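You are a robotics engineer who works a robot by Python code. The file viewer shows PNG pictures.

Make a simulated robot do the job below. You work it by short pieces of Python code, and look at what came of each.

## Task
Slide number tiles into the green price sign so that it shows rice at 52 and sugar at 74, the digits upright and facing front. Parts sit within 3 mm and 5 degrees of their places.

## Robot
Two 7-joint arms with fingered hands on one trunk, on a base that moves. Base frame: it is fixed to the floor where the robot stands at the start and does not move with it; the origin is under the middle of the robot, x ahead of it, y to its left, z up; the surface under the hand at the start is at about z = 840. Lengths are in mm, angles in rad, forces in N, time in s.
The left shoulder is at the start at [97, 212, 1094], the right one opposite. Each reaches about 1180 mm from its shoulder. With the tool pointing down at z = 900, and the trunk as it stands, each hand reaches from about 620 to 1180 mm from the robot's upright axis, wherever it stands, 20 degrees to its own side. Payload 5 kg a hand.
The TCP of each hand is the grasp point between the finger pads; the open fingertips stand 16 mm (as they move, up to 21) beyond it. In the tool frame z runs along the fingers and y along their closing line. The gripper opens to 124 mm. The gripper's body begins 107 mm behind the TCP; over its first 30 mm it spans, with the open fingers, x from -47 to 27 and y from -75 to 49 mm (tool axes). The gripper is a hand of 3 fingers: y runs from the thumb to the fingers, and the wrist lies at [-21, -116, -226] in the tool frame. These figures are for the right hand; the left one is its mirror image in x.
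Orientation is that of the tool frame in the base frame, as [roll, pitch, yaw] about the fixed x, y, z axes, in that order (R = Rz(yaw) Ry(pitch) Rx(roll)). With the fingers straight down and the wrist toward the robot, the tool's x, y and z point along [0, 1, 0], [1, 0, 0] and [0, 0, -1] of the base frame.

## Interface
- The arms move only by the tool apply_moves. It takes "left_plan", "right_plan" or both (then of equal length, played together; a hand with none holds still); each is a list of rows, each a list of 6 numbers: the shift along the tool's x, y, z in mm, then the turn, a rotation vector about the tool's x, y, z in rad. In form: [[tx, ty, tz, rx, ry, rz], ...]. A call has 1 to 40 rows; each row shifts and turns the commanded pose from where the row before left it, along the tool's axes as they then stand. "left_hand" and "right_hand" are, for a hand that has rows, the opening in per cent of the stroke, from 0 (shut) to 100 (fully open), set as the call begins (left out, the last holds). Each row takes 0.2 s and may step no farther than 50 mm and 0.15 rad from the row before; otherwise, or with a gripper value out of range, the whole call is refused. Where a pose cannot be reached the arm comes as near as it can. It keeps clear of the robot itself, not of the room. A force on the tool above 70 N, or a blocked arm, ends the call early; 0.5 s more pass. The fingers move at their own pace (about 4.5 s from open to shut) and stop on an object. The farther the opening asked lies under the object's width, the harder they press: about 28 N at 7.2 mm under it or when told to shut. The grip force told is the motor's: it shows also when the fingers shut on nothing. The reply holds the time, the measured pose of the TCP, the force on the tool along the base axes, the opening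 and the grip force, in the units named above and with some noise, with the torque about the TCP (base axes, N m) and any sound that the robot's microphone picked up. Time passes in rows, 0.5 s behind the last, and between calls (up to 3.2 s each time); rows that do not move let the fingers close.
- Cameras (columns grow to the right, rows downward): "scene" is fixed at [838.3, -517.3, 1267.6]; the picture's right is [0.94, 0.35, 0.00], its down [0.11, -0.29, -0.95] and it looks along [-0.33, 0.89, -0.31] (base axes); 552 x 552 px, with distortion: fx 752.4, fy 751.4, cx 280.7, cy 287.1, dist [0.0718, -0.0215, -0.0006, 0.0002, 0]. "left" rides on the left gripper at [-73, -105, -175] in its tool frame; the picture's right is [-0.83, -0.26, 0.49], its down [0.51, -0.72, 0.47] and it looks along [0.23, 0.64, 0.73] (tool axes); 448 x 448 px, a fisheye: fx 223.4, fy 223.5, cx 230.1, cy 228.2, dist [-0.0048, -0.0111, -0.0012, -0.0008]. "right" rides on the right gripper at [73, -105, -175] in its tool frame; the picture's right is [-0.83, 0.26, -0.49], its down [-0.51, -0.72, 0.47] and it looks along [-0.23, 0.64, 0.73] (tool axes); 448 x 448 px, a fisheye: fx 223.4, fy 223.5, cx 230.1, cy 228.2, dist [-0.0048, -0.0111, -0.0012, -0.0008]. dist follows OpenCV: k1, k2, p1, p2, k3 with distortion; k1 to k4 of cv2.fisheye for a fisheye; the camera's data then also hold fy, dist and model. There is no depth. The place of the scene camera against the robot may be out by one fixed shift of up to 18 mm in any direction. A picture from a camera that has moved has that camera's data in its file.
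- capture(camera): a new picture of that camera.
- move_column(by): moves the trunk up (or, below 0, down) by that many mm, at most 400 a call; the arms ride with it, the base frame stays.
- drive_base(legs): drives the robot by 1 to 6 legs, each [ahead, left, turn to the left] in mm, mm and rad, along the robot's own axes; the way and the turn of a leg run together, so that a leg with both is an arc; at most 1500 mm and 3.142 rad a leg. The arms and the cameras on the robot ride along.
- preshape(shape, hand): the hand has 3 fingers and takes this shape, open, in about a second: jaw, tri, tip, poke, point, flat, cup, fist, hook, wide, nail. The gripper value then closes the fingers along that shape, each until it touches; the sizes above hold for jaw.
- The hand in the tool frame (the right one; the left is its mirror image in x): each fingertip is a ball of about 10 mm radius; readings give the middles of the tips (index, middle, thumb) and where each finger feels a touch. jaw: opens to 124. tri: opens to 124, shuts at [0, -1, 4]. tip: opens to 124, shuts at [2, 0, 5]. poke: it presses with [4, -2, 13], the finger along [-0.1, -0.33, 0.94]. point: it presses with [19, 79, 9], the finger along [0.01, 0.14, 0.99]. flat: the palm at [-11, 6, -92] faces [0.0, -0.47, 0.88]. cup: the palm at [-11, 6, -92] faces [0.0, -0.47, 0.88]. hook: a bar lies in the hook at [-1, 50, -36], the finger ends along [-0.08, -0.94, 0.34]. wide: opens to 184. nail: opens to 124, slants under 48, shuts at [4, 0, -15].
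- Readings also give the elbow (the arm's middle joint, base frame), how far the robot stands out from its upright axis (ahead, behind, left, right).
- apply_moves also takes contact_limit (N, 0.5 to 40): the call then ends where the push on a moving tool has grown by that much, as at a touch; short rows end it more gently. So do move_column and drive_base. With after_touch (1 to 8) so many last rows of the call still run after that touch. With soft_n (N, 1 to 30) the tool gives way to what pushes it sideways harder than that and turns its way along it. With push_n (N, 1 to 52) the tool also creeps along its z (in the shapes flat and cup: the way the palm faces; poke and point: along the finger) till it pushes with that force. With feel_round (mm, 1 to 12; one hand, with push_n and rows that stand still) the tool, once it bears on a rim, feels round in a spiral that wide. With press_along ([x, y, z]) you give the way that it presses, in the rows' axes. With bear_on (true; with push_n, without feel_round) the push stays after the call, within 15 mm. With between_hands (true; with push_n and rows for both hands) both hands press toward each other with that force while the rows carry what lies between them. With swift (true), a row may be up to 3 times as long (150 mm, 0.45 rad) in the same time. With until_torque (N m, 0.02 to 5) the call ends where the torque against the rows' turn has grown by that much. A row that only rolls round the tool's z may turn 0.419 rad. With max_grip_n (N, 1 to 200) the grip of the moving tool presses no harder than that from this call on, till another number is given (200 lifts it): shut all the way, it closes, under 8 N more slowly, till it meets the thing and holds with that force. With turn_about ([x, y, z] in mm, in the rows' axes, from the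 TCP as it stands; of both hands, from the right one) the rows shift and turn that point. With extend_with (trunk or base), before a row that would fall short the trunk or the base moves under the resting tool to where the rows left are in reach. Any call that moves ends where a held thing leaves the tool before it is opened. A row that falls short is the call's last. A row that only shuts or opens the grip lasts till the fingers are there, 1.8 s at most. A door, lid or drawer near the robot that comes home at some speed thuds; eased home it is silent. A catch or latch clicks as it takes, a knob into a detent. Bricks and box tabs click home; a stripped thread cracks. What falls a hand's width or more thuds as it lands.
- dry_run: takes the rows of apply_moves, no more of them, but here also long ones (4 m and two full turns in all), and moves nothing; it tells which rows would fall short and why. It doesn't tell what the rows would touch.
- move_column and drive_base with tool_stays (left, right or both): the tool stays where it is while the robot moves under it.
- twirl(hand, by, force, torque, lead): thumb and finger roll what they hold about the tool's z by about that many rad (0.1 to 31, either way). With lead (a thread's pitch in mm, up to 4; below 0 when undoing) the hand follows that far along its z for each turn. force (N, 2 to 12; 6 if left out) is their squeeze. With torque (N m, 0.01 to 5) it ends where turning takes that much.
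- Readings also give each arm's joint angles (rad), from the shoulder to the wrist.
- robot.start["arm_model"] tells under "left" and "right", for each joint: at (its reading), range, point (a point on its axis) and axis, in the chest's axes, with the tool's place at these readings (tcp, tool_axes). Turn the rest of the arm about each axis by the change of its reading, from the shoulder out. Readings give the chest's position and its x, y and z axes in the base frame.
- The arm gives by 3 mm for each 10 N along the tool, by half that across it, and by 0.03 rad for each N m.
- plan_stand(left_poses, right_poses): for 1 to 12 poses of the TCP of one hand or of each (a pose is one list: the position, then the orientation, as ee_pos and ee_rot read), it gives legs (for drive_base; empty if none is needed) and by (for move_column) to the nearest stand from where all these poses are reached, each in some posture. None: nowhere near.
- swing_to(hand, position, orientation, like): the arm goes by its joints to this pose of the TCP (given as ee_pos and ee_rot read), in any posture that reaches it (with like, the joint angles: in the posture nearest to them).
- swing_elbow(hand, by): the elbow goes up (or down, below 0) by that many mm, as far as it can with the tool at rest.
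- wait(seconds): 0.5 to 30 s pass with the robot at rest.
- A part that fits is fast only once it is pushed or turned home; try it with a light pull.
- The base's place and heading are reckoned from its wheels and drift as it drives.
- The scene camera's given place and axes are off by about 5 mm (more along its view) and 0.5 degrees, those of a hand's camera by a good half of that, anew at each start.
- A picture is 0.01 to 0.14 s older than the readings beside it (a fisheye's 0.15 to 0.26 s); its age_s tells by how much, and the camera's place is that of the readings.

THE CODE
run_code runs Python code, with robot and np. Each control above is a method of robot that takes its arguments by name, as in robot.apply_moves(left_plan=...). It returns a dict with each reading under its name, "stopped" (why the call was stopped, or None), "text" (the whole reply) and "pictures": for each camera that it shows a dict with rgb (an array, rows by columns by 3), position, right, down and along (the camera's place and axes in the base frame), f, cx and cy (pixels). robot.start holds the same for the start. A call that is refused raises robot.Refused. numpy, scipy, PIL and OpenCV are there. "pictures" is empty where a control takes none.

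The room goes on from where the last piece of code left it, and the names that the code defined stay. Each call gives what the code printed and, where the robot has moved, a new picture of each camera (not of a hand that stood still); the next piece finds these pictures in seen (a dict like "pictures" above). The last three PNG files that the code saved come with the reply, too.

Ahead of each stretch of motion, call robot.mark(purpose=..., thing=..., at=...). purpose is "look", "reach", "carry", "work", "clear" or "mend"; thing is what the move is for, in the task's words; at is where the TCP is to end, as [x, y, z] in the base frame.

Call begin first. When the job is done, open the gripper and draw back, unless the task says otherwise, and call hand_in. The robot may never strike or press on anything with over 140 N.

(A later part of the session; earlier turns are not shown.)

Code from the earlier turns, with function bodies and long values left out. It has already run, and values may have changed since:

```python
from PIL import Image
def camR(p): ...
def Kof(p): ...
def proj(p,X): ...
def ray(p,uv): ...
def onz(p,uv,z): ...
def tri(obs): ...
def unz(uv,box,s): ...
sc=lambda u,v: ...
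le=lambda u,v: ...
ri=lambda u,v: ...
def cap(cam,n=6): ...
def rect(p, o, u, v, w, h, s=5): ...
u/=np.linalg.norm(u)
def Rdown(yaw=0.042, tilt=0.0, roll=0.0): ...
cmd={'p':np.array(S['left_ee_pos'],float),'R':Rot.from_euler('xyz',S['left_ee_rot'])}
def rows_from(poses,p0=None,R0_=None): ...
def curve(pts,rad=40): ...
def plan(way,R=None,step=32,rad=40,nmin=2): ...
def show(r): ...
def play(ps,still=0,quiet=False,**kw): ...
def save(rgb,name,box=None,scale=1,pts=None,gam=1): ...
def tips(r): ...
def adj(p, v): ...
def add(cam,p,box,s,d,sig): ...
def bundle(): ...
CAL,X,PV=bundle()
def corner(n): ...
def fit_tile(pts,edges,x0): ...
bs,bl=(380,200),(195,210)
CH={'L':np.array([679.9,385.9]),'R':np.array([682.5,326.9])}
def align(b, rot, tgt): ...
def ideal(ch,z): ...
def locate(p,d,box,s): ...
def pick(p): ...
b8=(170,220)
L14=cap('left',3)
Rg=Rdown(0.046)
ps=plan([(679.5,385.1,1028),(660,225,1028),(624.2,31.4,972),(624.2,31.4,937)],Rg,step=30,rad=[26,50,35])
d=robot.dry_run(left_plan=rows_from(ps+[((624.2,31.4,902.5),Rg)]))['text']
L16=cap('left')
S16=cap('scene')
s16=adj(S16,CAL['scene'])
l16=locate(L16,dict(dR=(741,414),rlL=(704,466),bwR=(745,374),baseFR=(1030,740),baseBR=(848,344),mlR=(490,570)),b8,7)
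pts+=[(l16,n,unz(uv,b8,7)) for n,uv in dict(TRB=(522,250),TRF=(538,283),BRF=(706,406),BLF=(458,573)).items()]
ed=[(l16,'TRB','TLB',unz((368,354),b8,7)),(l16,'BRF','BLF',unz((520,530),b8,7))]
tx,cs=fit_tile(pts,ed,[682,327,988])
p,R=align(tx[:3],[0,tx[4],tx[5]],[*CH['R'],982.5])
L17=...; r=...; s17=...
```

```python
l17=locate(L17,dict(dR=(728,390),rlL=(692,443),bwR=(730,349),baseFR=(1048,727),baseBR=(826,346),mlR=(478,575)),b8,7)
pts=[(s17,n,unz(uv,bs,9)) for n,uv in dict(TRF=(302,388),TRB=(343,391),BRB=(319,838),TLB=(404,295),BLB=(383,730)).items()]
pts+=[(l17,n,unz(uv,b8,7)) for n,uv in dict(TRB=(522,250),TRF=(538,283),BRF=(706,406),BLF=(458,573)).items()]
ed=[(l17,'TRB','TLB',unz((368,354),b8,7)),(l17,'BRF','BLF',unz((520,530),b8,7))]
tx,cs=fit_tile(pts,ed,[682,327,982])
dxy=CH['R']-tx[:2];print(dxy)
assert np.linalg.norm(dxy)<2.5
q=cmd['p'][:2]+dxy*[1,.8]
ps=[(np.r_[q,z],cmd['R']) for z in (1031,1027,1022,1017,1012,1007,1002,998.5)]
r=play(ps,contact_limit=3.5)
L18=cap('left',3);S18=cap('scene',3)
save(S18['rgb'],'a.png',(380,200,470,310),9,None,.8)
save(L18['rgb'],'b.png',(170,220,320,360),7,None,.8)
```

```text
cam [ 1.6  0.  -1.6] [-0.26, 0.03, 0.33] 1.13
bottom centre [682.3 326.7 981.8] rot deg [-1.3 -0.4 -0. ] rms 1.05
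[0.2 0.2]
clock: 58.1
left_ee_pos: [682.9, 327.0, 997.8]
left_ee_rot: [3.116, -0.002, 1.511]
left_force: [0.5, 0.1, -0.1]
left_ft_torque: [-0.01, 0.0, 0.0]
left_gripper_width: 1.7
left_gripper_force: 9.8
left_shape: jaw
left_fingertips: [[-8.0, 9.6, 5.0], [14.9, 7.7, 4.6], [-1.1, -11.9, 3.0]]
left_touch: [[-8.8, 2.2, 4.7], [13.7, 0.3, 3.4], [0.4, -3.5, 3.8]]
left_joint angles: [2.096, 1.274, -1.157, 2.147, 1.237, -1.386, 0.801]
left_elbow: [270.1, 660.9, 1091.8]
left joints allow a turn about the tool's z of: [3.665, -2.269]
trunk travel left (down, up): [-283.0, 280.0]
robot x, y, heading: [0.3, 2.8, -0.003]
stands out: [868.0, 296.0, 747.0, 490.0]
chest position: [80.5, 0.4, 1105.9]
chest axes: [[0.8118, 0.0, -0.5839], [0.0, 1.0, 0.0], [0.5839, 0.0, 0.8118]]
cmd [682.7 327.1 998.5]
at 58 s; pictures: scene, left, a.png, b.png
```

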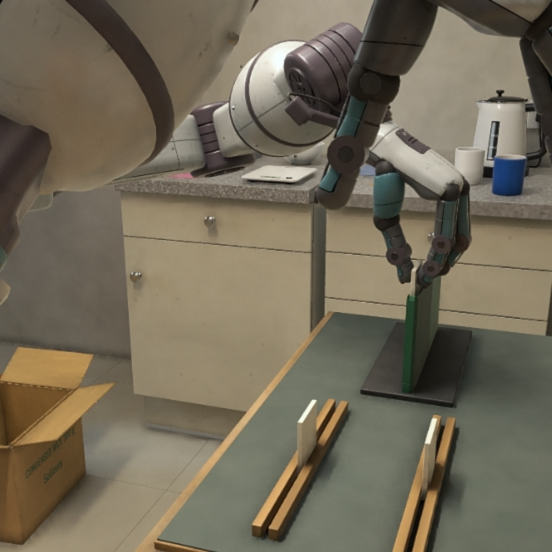

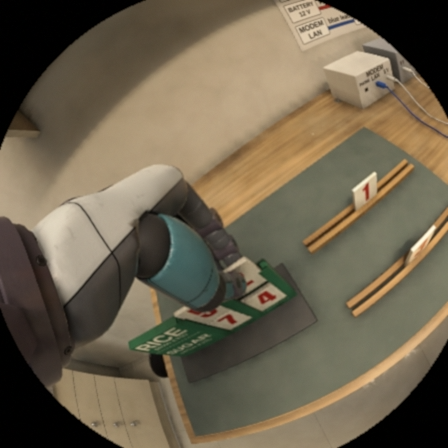

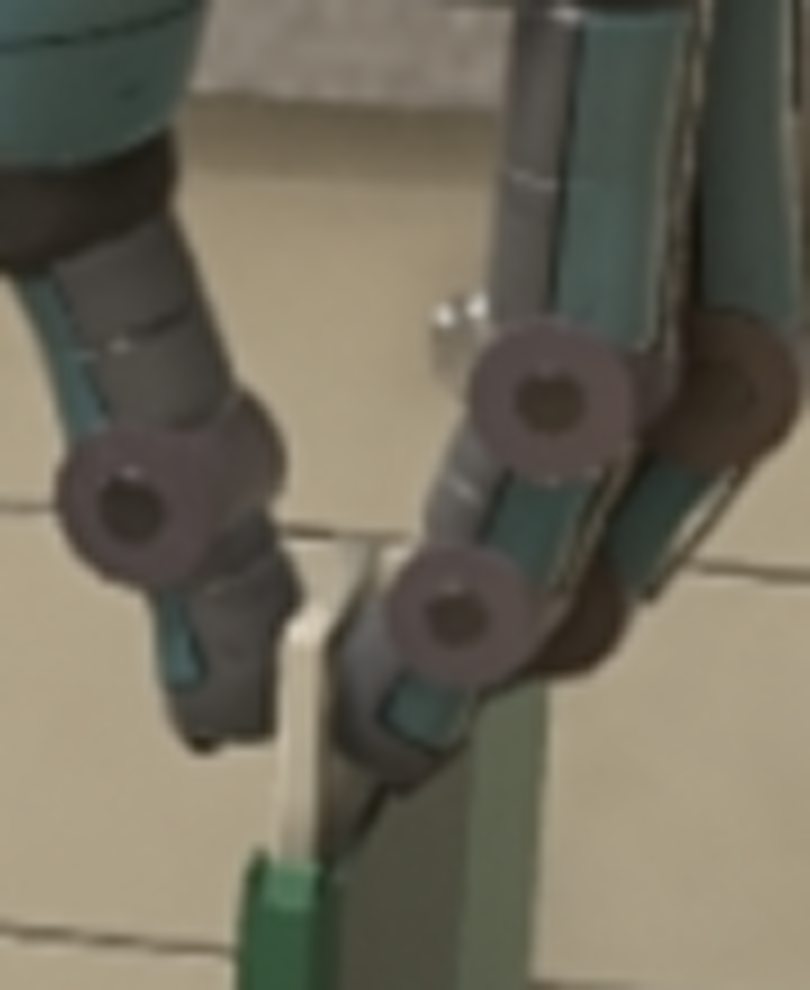

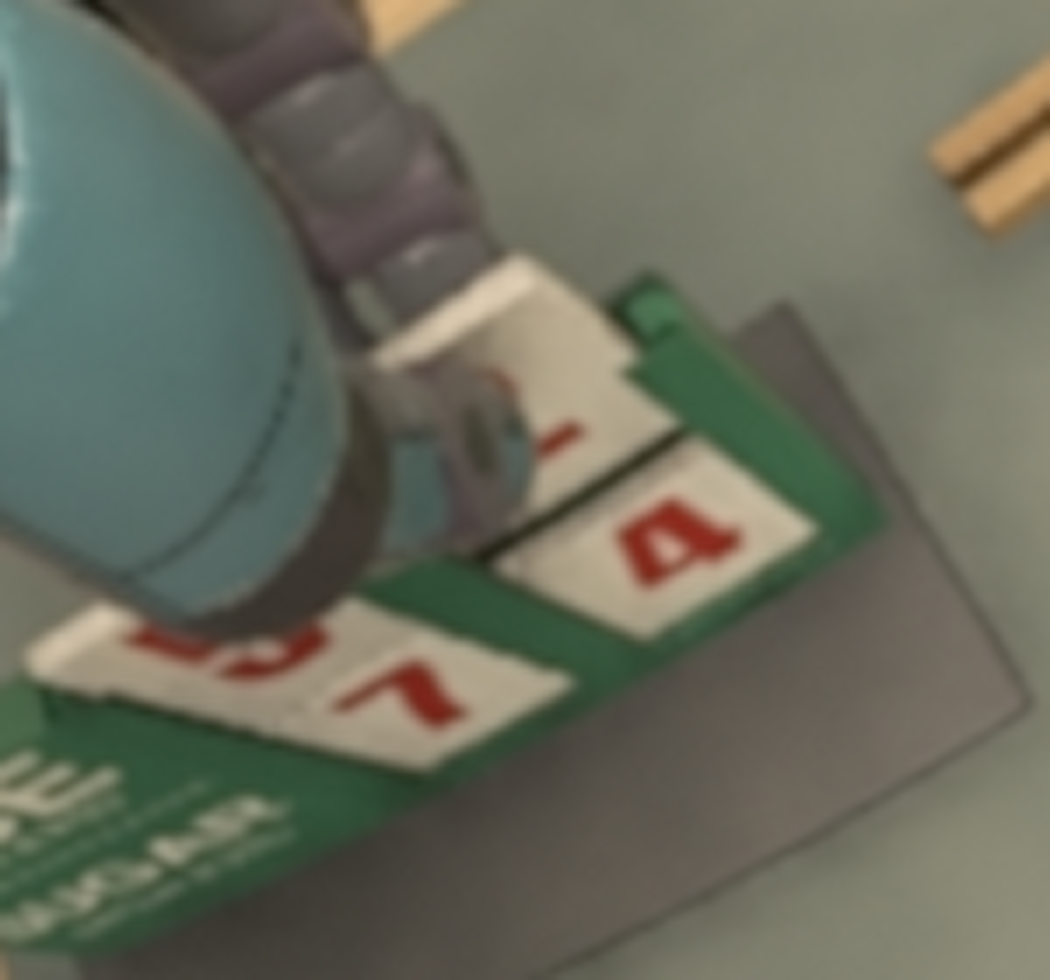

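```python
robot.mark(purpose='clear',thing='number tile 2 in the green price sign',at=[625,450,1110])
r=play([],still=2,left_hand=25,quiet=True);print(r['stopped'],r['left_gripper_width'])
assert r['left_gripper_width']>15
r=play(plan([(682.7,327.1,1060),(625,450,1110)],Rdown(0.),step=28,rad=35),left_hand=100)
L19=cap('left');S19=cap('scene')
s19=adj(S19,CAL['scene']);l19=adj(L19,CAL['left'])
save(S19['rgb'],'a.png',(350,235,480,415),6,proj(s19,[X[n] for n in ('baseFR','baseBR','baseFL','dR','farF','farB')]),.8)
save(L19['rgb'],'b.png',(210,190,390,345),6,None,.8)
Image.fromarray(rect(l19,[670.5,540,1010],u,[0,0,-1],270,165,4)).save('c.png')
```

```text
None 31.5
clock: 62.3
left_ee_pos: [624.8, 448.4, 1110.2]
left_ee_rot: [3.138, 0.003, 1.572]
left_force: [0.0, 0.3, 1.0]
left_ft_torque: [-0.02, 0.01, 0.02]
left_gripper_width: 117.1
left_gripper_force: 0.0
left_shape: jaw
left_fingertips: [[-7.8, 70.8, 4.3], [15.8, 70.5, 5.1], [-0.5, -72.2, 1.7]]
left_joint angles: [2.218, 1.445, -1.025, 2.042, 1.471, -1.536, 0.581]
left_elbow: [187.2, 681.4, 1115.5]
left joints allow a turn about the tool's z of: [2.094, -0.873]
trunk travel left (down, up): [-283.0, 280.0]
robot x, y, heading: [0.3, 2.8, -0.003]
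stands out: [868.0, 296.0, 765.0, 489.0]
chest position: [80.2, 0.4, 1106.0]
chest axes: [[0.8114, -0.0001, -0.5845], [0.0, 1.0, -0.0001], [0.5845, 0.0001, 0.8114]]
cmd [ 625.  450. 1110.]
at 65 s; pictures: scene, left, a.png, b.png, c.png
```

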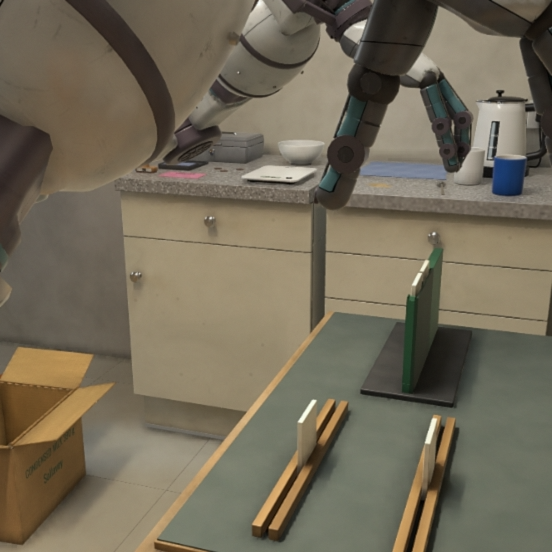

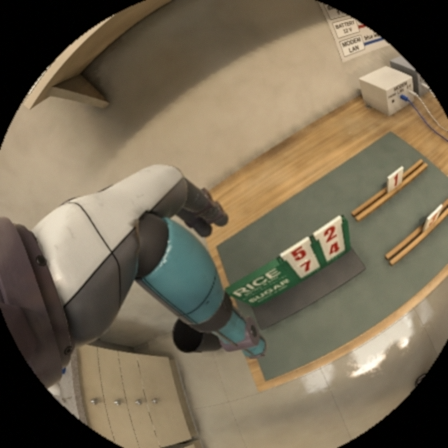

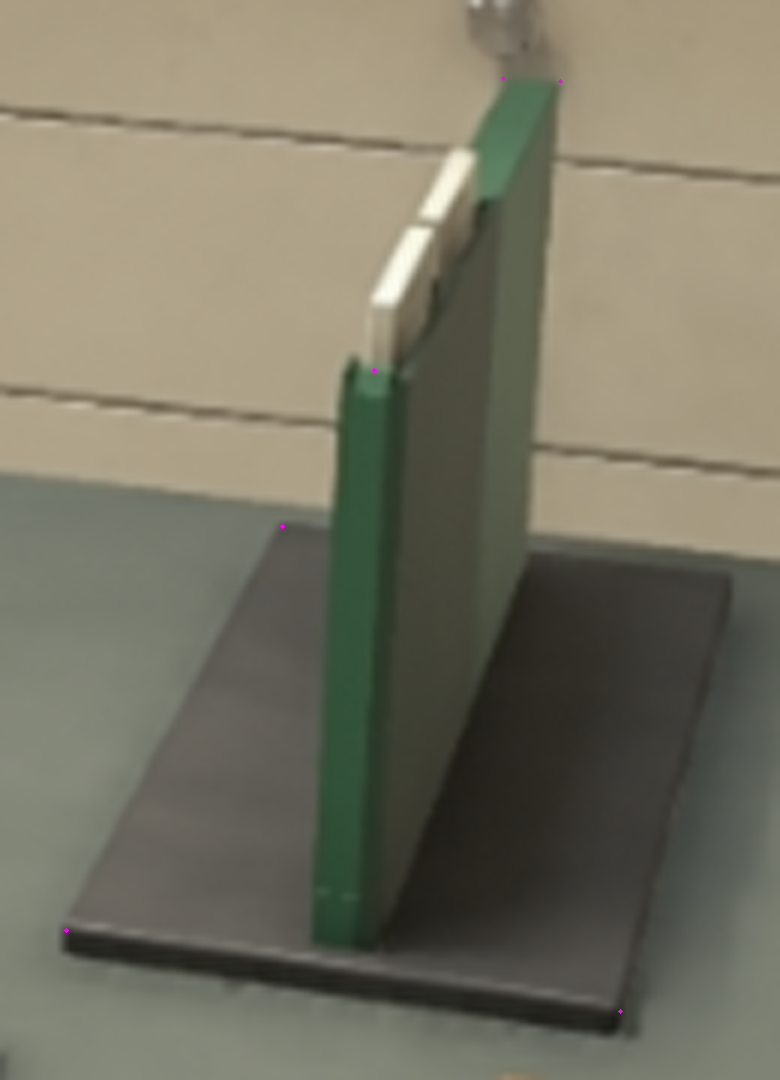

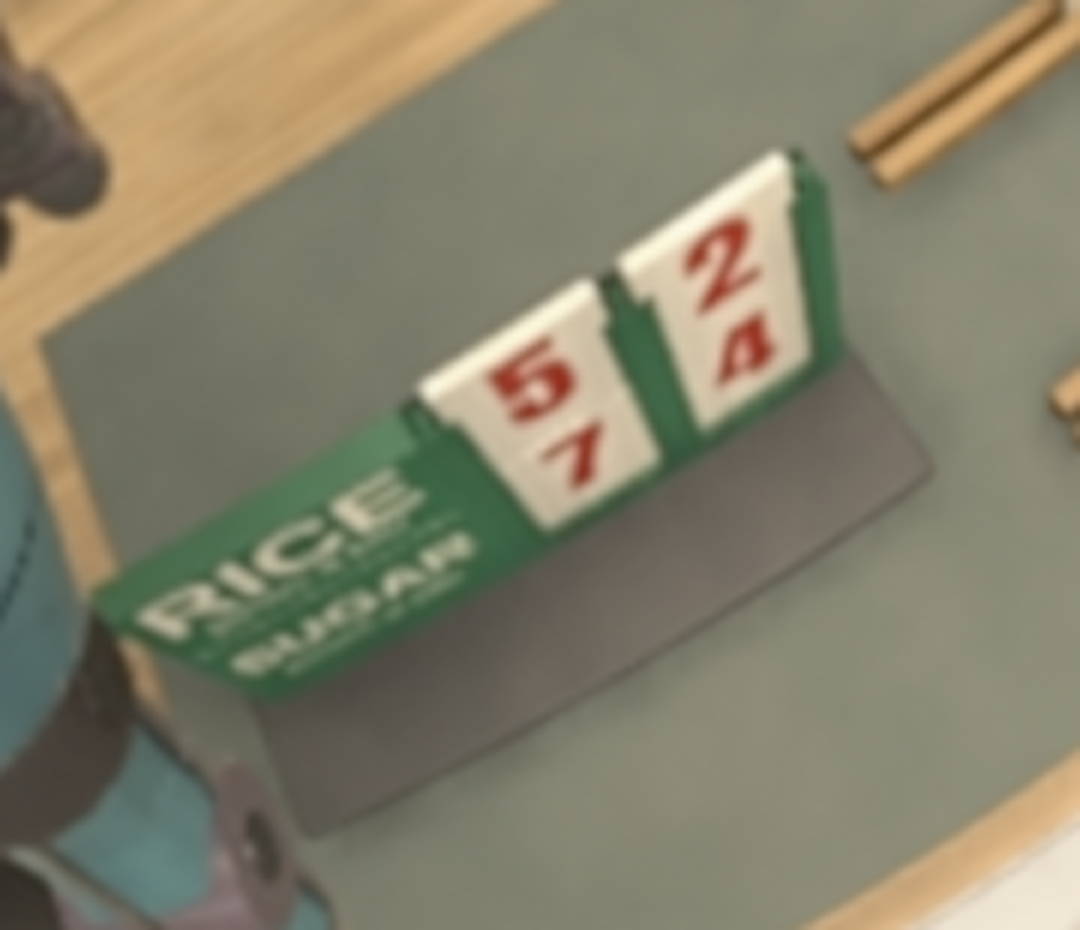

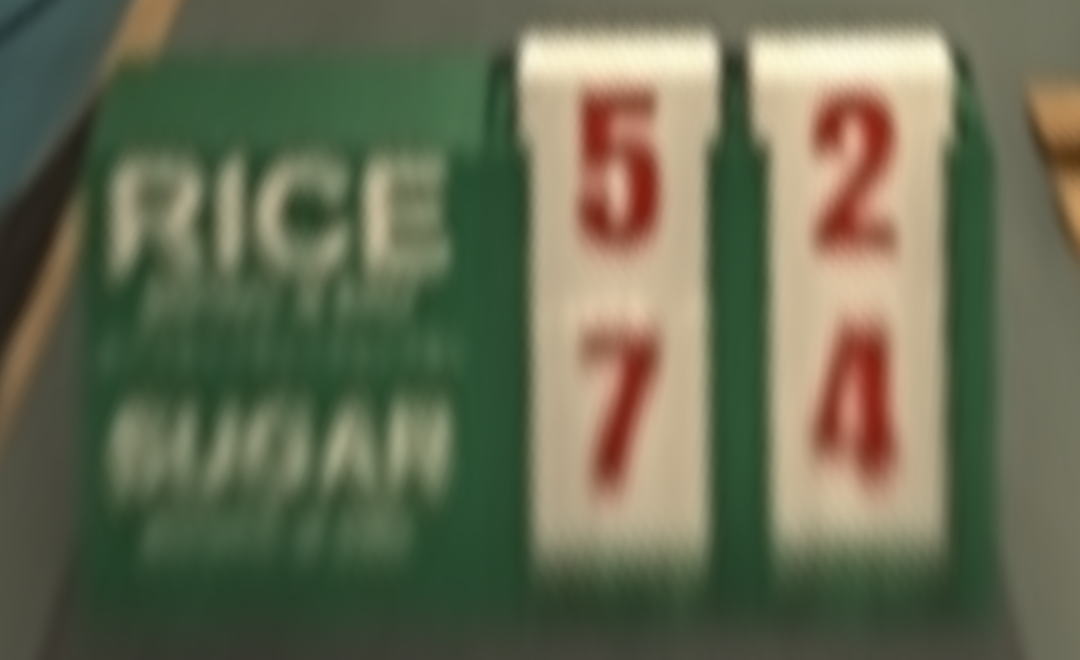

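Request:
hand_in()

```text
Handed in.
```

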